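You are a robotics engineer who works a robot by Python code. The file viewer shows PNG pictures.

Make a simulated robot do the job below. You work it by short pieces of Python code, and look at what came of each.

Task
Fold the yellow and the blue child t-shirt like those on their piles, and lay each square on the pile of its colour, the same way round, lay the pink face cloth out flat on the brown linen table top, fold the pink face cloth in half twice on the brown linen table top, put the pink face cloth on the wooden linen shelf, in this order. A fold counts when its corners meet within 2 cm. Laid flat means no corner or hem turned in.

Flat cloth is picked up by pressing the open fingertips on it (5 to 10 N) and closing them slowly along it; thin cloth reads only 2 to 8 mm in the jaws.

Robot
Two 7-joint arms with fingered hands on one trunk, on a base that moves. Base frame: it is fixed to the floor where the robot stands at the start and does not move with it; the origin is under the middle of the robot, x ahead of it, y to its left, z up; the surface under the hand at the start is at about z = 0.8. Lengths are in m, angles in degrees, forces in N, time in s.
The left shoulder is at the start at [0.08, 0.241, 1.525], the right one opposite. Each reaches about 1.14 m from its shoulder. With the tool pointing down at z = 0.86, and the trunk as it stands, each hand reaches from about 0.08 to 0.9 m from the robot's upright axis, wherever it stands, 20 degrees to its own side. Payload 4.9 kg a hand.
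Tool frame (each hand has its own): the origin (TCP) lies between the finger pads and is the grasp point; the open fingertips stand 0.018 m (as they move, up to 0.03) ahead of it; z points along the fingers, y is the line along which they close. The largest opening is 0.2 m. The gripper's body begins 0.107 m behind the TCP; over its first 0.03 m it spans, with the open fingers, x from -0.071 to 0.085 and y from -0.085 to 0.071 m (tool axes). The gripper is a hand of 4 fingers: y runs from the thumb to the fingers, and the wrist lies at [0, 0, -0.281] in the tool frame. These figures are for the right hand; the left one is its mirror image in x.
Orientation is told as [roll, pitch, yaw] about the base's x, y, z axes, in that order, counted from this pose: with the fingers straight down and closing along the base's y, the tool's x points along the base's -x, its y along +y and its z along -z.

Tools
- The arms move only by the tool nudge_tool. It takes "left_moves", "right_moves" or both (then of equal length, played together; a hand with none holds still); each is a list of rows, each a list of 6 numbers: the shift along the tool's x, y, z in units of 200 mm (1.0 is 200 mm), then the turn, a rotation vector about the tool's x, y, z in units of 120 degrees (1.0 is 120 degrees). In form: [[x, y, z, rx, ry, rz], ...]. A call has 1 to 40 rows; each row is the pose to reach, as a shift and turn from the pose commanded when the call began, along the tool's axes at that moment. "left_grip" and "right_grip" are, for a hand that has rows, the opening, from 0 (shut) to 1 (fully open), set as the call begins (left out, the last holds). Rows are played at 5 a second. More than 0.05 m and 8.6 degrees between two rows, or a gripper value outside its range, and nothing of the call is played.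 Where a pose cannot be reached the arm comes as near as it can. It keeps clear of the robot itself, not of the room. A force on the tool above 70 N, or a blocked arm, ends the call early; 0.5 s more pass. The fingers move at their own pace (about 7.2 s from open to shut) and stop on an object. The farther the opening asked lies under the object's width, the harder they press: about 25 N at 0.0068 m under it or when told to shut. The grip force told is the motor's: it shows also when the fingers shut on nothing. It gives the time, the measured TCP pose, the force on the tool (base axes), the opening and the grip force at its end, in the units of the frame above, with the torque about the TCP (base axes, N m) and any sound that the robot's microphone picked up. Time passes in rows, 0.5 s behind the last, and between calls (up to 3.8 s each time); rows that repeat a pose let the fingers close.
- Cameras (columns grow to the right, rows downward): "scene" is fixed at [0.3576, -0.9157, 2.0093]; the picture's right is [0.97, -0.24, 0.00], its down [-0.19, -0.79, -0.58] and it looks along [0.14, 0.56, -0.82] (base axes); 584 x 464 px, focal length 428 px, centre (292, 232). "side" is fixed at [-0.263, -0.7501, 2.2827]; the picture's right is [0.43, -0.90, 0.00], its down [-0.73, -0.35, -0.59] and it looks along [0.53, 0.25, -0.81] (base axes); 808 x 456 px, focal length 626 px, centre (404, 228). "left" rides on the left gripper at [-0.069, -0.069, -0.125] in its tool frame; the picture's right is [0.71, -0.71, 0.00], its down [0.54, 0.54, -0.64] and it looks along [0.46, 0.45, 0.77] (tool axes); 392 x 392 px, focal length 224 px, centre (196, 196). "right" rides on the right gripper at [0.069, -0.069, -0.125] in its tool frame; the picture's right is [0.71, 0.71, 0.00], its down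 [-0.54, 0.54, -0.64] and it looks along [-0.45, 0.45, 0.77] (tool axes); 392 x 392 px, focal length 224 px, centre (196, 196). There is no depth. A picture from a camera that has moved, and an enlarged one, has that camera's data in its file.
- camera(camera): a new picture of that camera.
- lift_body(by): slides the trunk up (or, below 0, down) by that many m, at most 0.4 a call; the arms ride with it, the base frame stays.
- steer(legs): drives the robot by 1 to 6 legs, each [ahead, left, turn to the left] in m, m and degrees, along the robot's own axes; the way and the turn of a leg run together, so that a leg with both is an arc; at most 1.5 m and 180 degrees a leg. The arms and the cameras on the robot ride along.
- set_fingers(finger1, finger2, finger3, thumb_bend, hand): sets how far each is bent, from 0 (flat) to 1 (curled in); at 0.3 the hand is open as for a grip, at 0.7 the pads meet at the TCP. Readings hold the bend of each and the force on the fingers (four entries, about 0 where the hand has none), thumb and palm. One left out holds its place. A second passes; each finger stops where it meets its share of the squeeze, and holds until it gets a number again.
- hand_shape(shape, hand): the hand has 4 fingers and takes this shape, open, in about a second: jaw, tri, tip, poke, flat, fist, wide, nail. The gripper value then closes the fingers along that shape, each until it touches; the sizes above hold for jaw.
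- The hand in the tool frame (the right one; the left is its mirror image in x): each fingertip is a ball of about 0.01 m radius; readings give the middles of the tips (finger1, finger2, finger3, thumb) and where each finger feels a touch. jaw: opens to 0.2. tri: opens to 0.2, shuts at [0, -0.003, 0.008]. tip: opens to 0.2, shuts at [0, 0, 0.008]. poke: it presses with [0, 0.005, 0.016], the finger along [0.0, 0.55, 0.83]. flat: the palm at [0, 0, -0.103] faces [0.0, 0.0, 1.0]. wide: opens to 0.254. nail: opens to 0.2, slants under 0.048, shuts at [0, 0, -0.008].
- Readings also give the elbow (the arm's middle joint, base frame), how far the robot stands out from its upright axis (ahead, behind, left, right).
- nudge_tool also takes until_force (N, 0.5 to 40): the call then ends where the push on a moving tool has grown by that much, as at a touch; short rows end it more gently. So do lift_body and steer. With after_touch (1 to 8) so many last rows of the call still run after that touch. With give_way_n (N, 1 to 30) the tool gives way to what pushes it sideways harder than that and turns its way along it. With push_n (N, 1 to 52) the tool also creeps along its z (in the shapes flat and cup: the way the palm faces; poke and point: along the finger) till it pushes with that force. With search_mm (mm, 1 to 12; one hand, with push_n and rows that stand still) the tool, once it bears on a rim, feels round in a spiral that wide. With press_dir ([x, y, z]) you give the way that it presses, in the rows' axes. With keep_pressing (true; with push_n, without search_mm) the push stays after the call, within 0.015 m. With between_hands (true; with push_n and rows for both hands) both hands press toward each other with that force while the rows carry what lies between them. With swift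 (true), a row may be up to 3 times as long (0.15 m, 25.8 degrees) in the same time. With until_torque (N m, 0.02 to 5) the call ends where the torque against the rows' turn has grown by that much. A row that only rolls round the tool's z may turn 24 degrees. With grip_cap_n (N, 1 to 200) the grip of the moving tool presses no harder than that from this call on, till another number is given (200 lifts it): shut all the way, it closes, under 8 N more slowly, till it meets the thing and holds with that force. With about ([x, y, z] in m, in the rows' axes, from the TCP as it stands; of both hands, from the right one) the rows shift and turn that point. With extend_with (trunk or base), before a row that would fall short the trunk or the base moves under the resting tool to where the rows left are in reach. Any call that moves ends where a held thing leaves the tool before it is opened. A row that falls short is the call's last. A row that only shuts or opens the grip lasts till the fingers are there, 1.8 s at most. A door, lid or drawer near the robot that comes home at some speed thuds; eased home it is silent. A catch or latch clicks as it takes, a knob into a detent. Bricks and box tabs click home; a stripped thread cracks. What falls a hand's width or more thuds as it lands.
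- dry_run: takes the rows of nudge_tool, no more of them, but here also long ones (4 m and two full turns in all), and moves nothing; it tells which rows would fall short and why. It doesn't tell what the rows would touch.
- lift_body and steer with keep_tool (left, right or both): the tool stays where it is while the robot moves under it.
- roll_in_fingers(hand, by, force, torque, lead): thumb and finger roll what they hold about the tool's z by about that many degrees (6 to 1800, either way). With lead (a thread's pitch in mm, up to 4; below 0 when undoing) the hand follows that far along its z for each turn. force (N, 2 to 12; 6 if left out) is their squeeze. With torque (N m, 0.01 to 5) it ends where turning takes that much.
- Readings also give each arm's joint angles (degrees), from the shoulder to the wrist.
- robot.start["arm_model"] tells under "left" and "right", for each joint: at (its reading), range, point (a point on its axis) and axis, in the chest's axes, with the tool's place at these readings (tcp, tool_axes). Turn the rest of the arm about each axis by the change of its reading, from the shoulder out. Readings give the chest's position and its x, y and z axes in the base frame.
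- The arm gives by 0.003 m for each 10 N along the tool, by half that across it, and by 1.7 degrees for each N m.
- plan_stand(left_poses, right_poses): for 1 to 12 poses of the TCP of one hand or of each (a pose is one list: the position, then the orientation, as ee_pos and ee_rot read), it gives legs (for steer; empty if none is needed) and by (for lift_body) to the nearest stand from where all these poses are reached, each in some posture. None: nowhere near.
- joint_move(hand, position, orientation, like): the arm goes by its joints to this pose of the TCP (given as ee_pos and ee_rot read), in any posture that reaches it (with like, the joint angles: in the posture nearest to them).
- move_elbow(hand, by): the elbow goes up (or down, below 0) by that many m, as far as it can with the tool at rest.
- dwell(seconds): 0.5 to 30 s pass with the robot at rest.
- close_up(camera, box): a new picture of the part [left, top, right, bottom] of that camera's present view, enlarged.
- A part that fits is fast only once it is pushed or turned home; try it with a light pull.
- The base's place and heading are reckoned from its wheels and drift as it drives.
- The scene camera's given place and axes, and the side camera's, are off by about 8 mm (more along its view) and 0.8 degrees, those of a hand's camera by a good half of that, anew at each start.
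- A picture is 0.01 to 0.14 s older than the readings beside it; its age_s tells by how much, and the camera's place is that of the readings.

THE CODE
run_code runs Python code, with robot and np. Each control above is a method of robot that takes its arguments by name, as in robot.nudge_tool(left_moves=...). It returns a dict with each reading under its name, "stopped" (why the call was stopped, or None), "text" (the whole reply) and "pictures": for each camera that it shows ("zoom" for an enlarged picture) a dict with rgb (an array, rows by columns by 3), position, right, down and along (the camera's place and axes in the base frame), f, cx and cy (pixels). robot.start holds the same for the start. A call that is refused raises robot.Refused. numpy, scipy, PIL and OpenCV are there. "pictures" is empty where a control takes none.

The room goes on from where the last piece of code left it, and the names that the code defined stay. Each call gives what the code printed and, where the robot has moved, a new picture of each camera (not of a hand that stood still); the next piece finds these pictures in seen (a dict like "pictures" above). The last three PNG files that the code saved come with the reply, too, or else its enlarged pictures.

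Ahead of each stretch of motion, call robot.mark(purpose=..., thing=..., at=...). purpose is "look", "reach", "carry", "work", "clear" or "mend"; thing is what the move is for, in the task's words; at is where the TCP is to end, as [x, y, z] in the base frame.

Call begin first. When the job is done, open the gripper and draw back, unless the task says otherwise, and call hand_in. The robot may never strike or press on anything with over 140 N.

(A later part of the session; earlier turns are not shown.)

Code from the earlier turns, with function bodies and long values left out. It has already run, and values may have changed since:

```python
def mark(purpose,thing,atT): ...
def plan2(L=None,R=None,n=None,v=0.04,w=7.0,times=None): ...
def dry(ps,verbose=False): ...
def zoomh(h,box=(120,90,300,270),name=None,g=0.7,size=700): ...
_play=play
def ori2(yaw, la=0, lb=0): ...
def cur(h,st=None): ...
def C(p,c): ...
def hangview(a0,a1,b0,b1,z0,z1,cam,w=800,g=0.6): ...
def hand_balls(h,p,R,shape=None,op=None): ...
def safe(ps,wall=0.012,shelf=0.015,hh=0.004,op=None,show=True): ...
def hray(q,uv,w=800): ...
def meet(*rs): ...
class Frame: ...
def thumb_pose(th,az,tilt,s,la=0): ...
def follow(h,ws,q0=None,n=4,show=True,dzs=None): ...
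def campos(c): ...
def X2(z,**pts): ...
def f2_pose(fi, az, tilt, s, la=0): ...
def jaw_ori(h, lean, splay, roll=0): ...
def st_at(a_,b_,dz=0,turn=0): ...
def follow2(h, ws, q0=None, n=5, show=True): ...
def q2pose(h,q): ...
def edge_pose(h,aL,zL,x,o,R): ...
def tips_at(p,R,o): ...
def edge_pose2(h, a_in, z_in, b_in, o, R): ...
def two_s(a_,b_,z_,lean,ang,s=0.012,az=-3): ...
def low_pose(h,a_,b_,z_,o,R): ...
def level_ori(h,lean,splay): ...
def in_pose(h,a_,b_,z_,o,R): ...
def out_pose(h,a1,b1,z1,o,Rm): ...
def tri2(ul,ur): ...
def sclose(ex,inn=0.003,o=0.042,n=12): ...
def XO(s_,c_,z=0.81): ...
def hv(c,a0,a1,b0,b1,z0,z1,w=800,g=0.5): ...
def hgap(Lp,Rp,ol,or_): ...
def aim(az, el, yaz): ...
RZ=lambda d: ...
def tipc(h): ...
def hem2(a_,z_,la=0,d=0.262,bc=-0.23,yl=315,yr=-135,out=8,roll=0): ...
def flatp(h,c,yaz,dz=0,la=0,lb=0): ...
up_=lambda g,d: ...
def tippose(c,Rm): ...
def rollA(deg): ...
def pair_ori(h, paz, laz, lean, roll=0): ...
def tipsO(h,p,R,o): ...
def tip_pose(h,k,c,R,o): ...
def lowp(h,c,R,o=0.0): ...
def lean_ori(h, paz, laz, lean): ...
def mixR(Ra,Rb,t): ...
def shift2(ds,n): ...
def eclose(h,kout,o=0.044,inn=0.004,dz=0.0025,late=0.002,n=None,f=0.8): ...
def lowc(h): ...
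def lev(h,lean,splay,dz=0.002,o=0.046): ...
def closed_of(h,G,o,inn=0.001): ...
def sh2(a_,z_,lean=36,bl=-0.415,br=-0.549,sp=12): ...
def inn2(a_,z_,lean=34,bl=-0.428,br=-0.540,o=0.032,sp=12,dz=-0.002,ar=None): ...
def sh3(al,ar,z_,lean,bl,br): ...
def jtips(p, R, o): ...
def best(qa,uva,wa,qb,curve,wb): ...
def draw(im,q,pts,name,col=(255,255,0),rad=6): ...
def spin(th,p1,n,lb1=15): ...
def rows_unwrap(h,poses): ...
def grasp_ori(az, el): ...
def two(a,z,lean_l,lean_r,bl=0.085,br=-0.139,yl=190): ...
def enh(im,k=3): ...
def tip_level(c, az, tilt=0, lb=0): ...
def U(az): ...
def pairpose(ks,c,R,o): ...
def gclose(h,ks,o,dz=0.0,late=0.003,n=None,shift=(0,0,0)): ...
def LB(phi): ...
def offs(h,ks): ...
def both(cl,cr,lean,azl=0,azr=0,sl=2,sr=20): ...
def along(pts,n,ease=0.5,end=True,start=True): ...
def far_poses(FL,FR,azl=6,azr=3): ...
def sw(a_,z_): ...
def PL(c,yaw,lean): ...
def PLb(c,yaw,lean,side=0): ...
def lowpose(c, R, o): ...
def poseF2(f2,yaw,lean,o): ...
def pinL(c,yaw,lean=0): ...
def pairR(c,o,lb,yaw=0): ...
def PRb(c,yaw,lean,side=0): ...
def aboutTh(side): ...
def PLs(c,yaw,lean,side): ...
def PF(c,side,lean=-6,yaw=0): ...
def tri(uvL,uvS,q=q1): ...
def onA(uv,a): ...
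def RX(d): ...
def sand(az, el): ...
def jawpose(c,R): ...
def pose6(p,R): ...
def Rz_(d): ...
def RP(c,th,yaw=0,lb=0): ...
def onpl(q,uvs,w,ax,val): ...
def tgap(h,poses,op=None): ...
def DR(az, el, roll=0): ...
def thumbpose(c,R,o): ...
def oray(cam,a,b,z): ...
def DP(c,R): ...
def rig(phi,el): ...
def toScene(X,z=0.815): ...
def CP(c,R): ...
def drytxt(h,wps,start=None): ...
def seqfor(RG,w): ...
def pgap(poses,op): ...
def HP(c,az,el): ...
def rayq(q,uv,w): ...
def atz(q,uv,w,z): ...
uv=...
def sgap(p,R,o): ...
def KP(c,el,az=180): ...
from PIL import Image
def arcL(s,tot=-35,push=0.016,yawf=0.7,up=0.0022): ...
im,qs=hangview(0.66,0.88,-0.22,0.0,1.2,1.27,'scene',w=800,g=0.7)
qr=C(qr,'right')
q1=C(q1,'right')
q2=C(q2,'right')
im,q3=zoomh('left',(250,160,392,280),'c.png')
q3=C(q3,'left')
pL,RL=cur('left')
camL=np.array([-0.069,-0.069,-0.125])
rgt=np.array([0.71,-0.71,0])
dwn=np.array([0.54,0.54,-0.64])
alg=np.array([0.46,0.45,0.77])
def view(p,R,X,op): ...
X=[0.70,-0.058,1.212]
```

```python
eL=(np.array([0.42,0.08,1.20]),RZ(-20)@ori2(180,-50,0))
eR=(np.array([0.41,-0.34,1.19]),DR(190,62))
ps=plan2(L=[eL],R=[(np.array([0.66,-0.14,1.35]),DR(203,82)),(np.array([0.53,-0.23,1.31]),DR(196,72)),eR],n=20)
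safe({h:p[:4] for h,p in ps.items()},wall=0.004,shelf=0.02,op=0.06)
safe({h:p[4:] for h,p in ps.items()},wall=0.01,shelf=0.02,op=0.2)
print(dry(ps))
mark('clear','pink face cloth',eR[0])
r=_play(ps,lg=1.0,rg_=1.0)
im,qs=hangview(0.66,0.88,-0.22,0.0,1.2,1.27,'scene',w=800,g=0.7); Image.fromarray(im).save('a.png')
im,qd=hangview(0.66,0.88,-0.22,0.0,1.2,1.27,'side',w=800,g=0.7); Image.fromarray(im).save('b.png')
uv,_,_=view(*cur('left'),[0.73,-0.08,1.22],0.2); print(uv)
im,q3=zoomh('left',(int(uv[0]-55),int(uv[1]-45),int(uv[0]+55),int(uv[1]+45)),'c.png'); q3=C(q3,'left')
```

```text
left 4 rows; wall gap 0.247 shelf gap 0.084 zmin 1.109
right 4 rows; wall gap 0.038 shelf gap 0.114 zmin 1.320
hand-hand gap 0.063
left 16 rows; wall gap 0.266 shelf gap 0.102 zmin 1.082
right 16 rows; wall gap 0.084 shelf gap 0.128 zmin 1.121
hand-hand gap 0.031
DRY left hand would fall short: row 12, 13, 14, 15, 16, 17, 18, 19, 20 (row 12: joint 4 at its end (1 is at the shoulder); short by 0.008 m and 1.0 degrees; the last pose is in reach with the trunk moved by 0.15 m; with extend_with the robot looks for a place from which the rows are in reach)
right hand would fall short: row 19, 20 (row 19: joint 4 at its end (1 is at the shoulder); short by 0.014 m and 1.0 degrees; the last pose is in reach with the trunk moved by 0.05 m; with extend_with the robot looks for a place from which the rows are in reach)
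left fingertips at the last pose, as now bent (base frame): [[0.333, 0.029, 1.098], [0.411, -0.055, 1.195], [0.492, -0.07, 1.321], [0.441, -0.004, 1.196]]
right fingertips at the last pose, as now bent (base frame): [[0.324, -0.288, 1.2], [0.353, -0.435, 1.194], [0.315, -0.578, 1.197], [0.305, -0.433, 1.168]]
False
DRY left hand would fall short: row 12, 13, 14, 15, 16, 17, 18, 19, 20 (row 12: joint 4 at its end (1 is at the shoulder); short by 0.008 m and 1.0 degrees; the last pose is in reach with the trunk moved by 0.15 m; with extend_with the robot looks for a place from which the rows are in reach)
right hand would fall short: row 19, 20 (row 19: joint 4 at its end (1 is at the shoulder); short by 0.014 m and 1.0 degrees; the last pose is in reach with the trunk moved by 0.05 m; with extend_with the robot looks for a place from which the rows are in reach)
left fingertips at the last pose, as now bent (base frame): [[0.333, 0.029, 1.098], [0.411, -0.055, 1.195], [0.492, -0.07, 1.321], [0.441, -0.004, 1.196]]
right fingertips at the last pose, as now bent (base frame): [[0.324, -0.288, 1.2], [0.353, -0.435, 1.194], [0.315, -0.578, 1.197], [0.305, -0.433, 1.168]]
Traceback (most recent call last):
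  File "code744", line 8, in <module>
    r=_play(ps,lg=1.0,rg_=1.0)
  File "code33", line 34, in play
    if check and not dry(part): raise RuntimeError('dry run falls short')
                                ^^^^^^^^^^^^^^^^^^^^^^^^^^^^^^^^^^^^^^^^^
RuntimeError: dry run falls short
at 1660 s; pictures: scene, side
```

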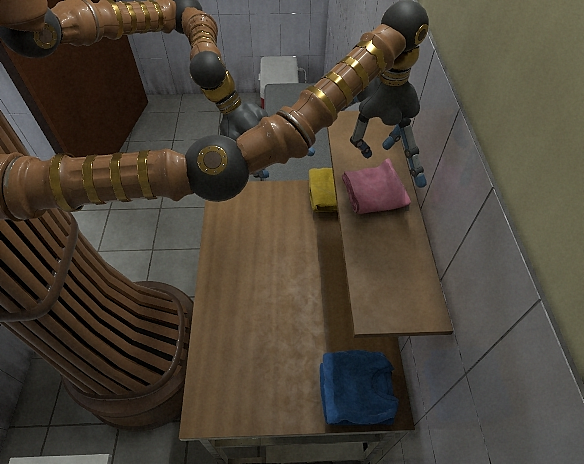

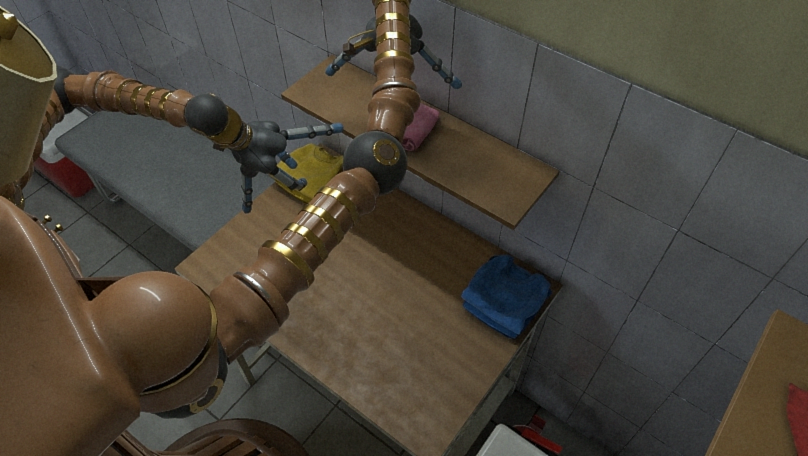

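```python
eR=(np.array([0.45,-0.35,1.12]),DR(192,75))
wR=[(np.array([0.66,-0.15,1.35]),DR(203,84)),(np.array([0.53,-0.26,1.29]),DR(197,79)),eR]
for pos,yaw,lean in [((0.485,0.04,1.17),-15,-40),((0.47,0.05,1.16),-12,-33),((0.49,0.05,1.17),-15,-35)]:
    eL=(np.array(pos),RZ(yaw)@ori2(180,lean,0))
    print(pos,view(*eL,X,0.2))
    ps=plan2(L=[eL],R=wR,n=20)
    try:
        safe({h:p[:4] for h,p in ps.items()},wall=0.004,shelf=0.02,op=0.06,show=False)
        safe({h:p[4:] for h,p in ps.items()},wall=0.01,shelf=0.02,op=0.2)
    except AssertionError: print('unsafe'); continue
    if dry(ps): print('ok'); break
```

```text
(0.485, 0.04, 1.17) ([269.0, 228.0], 0.026, [0.374, 0.141, 1.221])
left 16 rows; wall gap 0.249 shelf gap 0.083 zmin 1.071
right 16 rows; wall gap 0.085 shelf gap 0.084 zmin 1.074
hand-hand gap 0.037
ok
at 1660 s; pictures: scene, side
```

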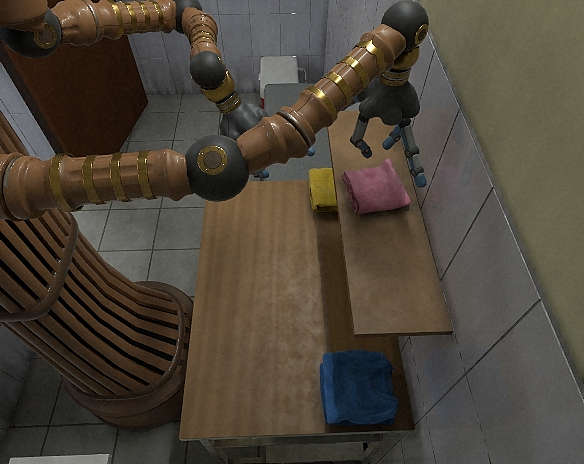

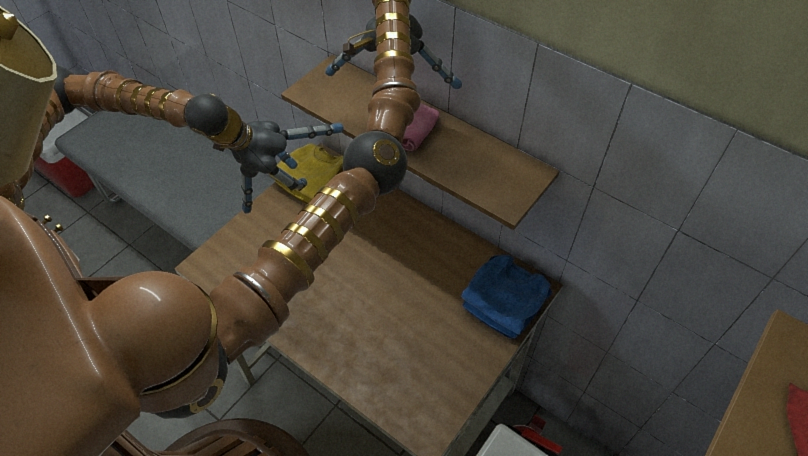

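```python
mark('clear','pink face cloth',eR[0])
r=_play(ps,lg=1.0,rg_=1.0)
im,qs=hangview(0.66,0.88,-0.22,0.0,1.2,1.27,'scene',w=800,g=0.7); Image.fromarray(im).save('a.png')
im,qd=hangview(0.66,0.88,-0.22,0.0,1.2,1.27,'side',w=800,g=0.7); Image.fromarray(im).save('b.png')
uv,_,_=view(*cur('left'),[0.73,-0.08,1.22],0.2); print(uv)
im,q3=zoomh('left',(int(uv[0]-55),int(uv[1]-45),int(uv[0]+55),int(uv[1]+45)),'c.png'); q3=C(q3,'left')
```

```text
t 1664.9 stopped None {}
  left [0.485  0.0396 1.1706] z [ 0.62 -0.16 -0.77] y [-0.26 -0.97 -0.  ] F [ 0.7 -0.9 -1.2] w 0.1996 gf 0.0 q [  60   68 -101  143   31  -85  -24] el [0.22 0.47 1.32]
  right [ 0.4511 -0.35    1.1182] z [ 0.25  0.06 -0.97] y [0.94 0.2  0.26] F [-3.  -0.6  0.1] w 0.1996 gf 0.1 q [ 71  71 -98 134  60 -88  50] el [ 0.15 -0.73  1.35]
[271.0, 233.0]
at 1665 s; pictures: scene, right, left, side, a.png, b.png, c.png
```

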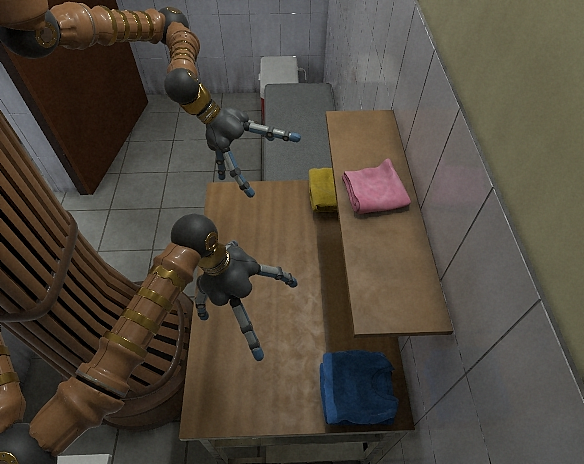

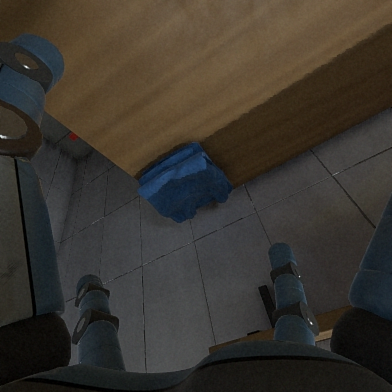

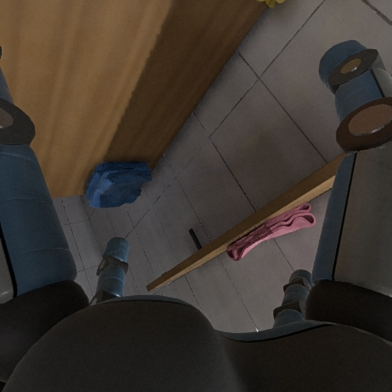

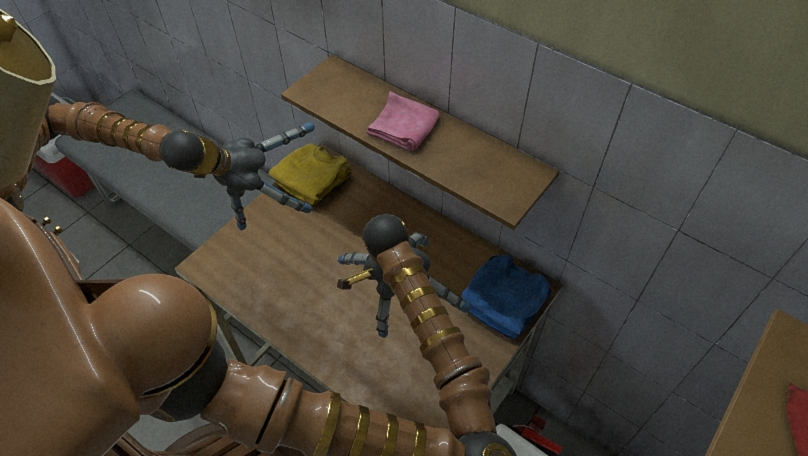

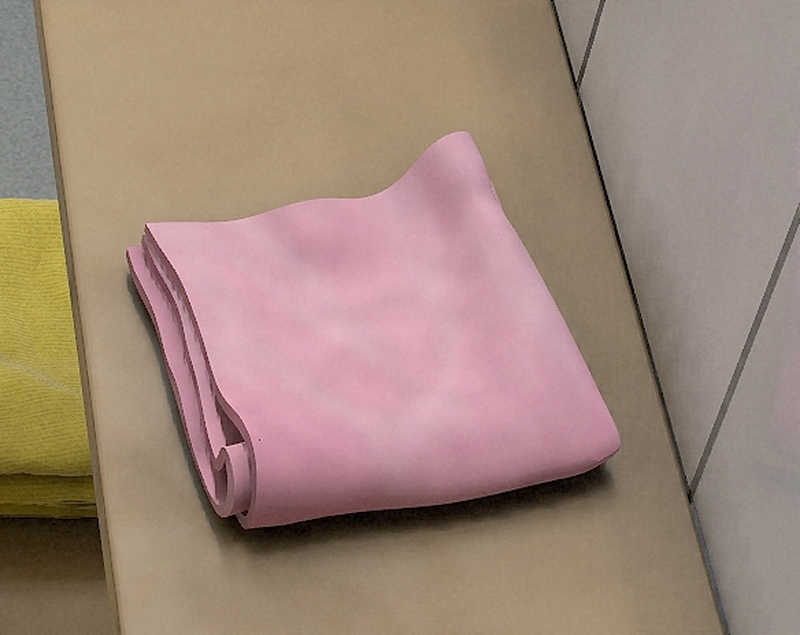

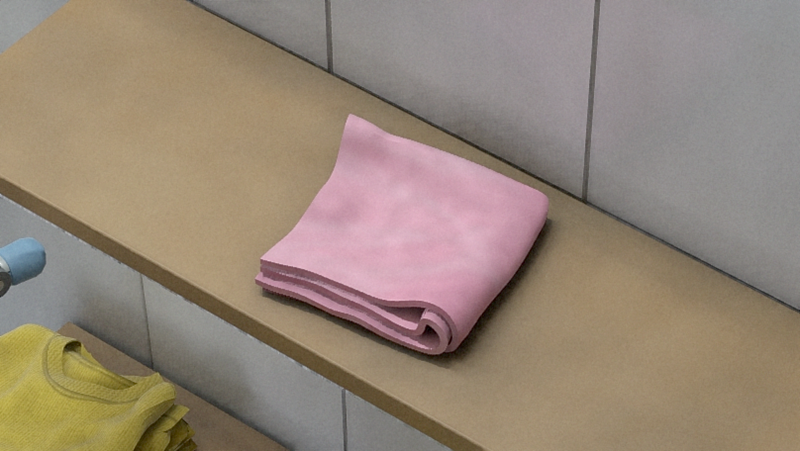

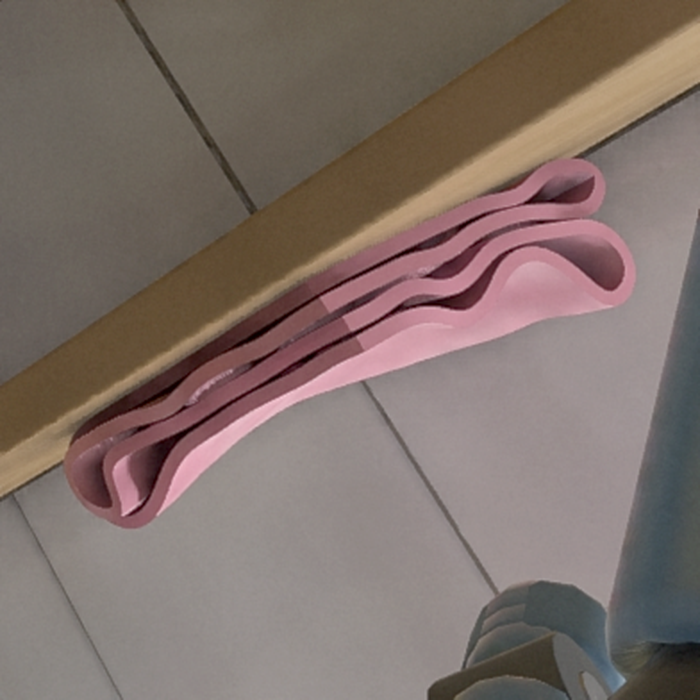

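```python
print('bottom corner',atz(q3,(306,277),700,1.206),meet(hray(q3,(308,277),700),rayq(qd,(263,291),800)))
print('second',meet(hray(q3,(325,303),700),rayq(qd,(256,278),800)))
print('top',meet(hray(q3,(358,345),700),rayq(qd,(260,260),800)))
print('lower nose',meet(hray(q3,(604,185),700),rayq(qs,(496,195),800)))
for b in(-0.03,-0.037,-0.044): print(b,onpl(q3,[(604,185),(635,275),(575,160)],700,1,b).round(3).tolist())
def cat(ims):
    H=max(i.shape[0] for i in ims); return np.hstack([np.pad(i,((0,H-i.shape[0]),(0,4),(0,0))) for i in ims])
y1,_=hangview(0.60,0.88,0.08,0.34,0.8,0.88,'side',w=640,g=0.65); y2,_=hangview(0.60,0.88,0.08,0.34,0.8,0.88,'scene',w=560,g=0.65)
Image.fromarray(cat([y1,y2])).save('a.png')
b1,_=hangview(0.58,0.88,-0.60,-0.36,0.8,0.88,'side',w=640,g=0.55); b2,_=hangview(0.58,0.88,-0.60,-0.36,0.8,0.88,'scene',w=600,g=0.55)
Image.fromarray(cat([b1,b2])).save('b.png')
r1,_=zoomh('right',(125,125,245,240),g=0.5,size=600); l1,_=zoomh('left',(70,140,170,230),g=0.5,size=600)
Image.fromarray(cat([r1,l1])).save('c.png')
```

```text
bottom corner [0.5977 0.0037 1.206 ] (array([ 0.6991, -0.0577,  1.1994]), [0.001, 0.001])
second (array([ 0.697 , -0.0551,  1.2083]), [0.0024, 0.0024])
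top (array([ 0.7008, -0.056 ,  1.221 ]), [0.0022, 0.0022])
lower nose (array([ 0.8314, -0.0333,  1.2118]), [0.0001, 0.0001])
-0.03 [[0.823, -0.03, 1.212], [0.803, -0.03, 1.238], [0.816, -0.03, 1.202]]
-0.037 [[0.841, -0.037, 1.212], [0.82, -0.037, 1.239], [0.834, -0.037, 1.201]]
-0.044 [[0.859, -0.044, 1.211], [0.837, -0.044, 1.24], [0.852, -0.044, 1.2]]
at 1665 s; pictures: a.png, b.png, c.png
```

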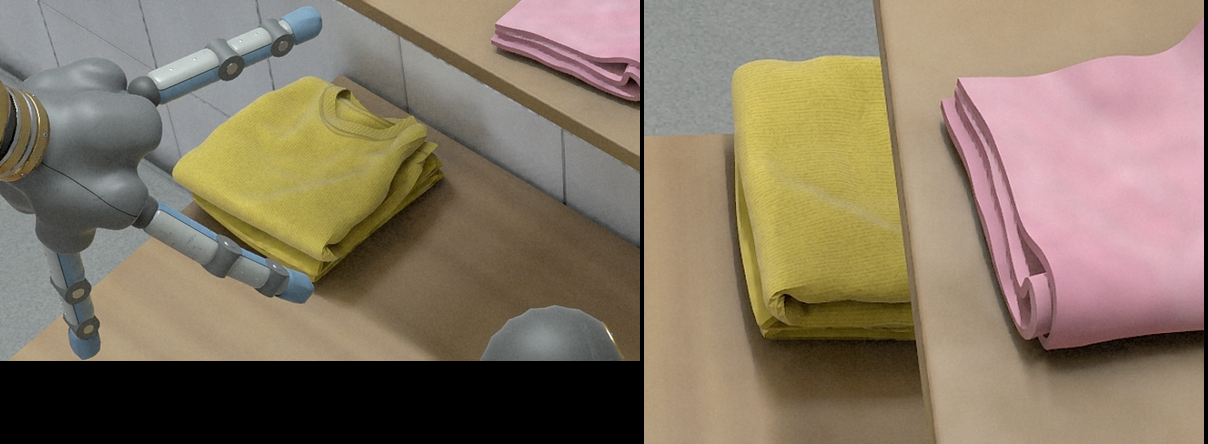

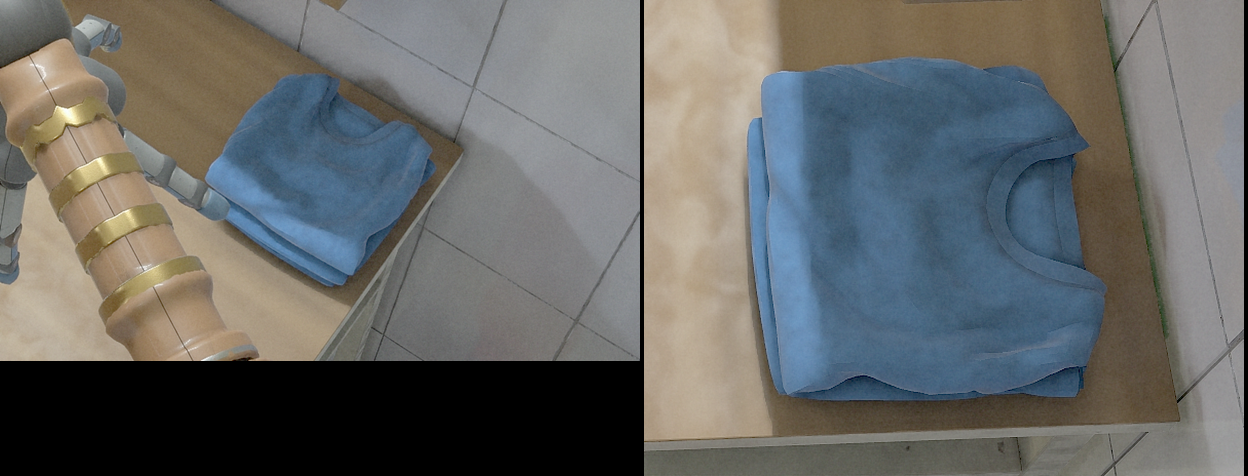

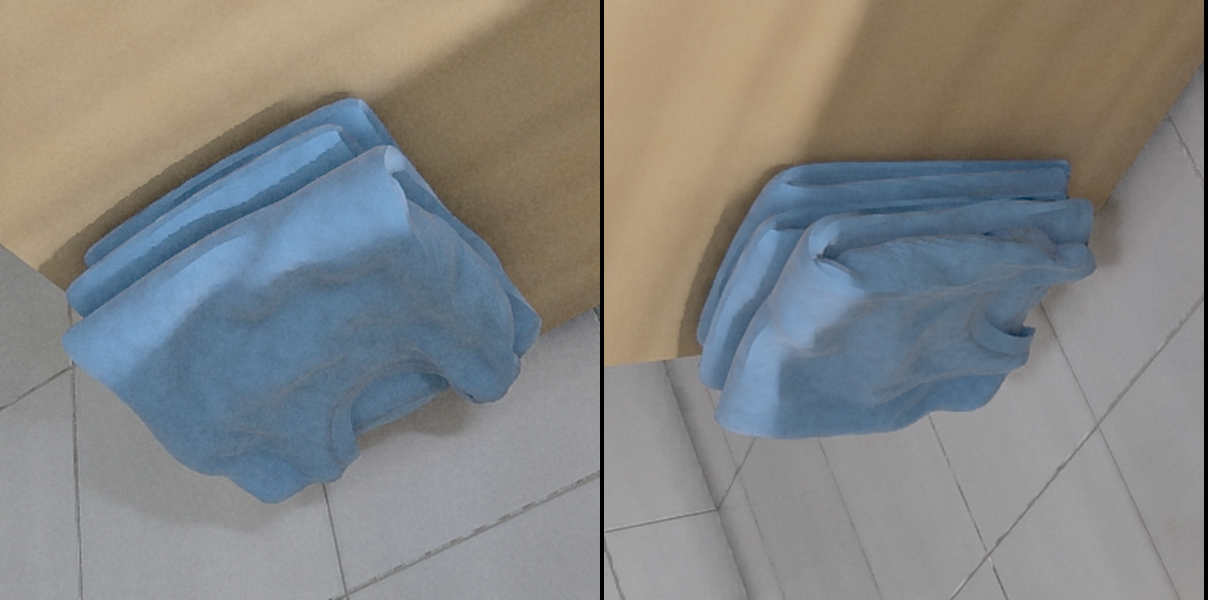

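Request:
hand_in()

```text
Handed in.
```

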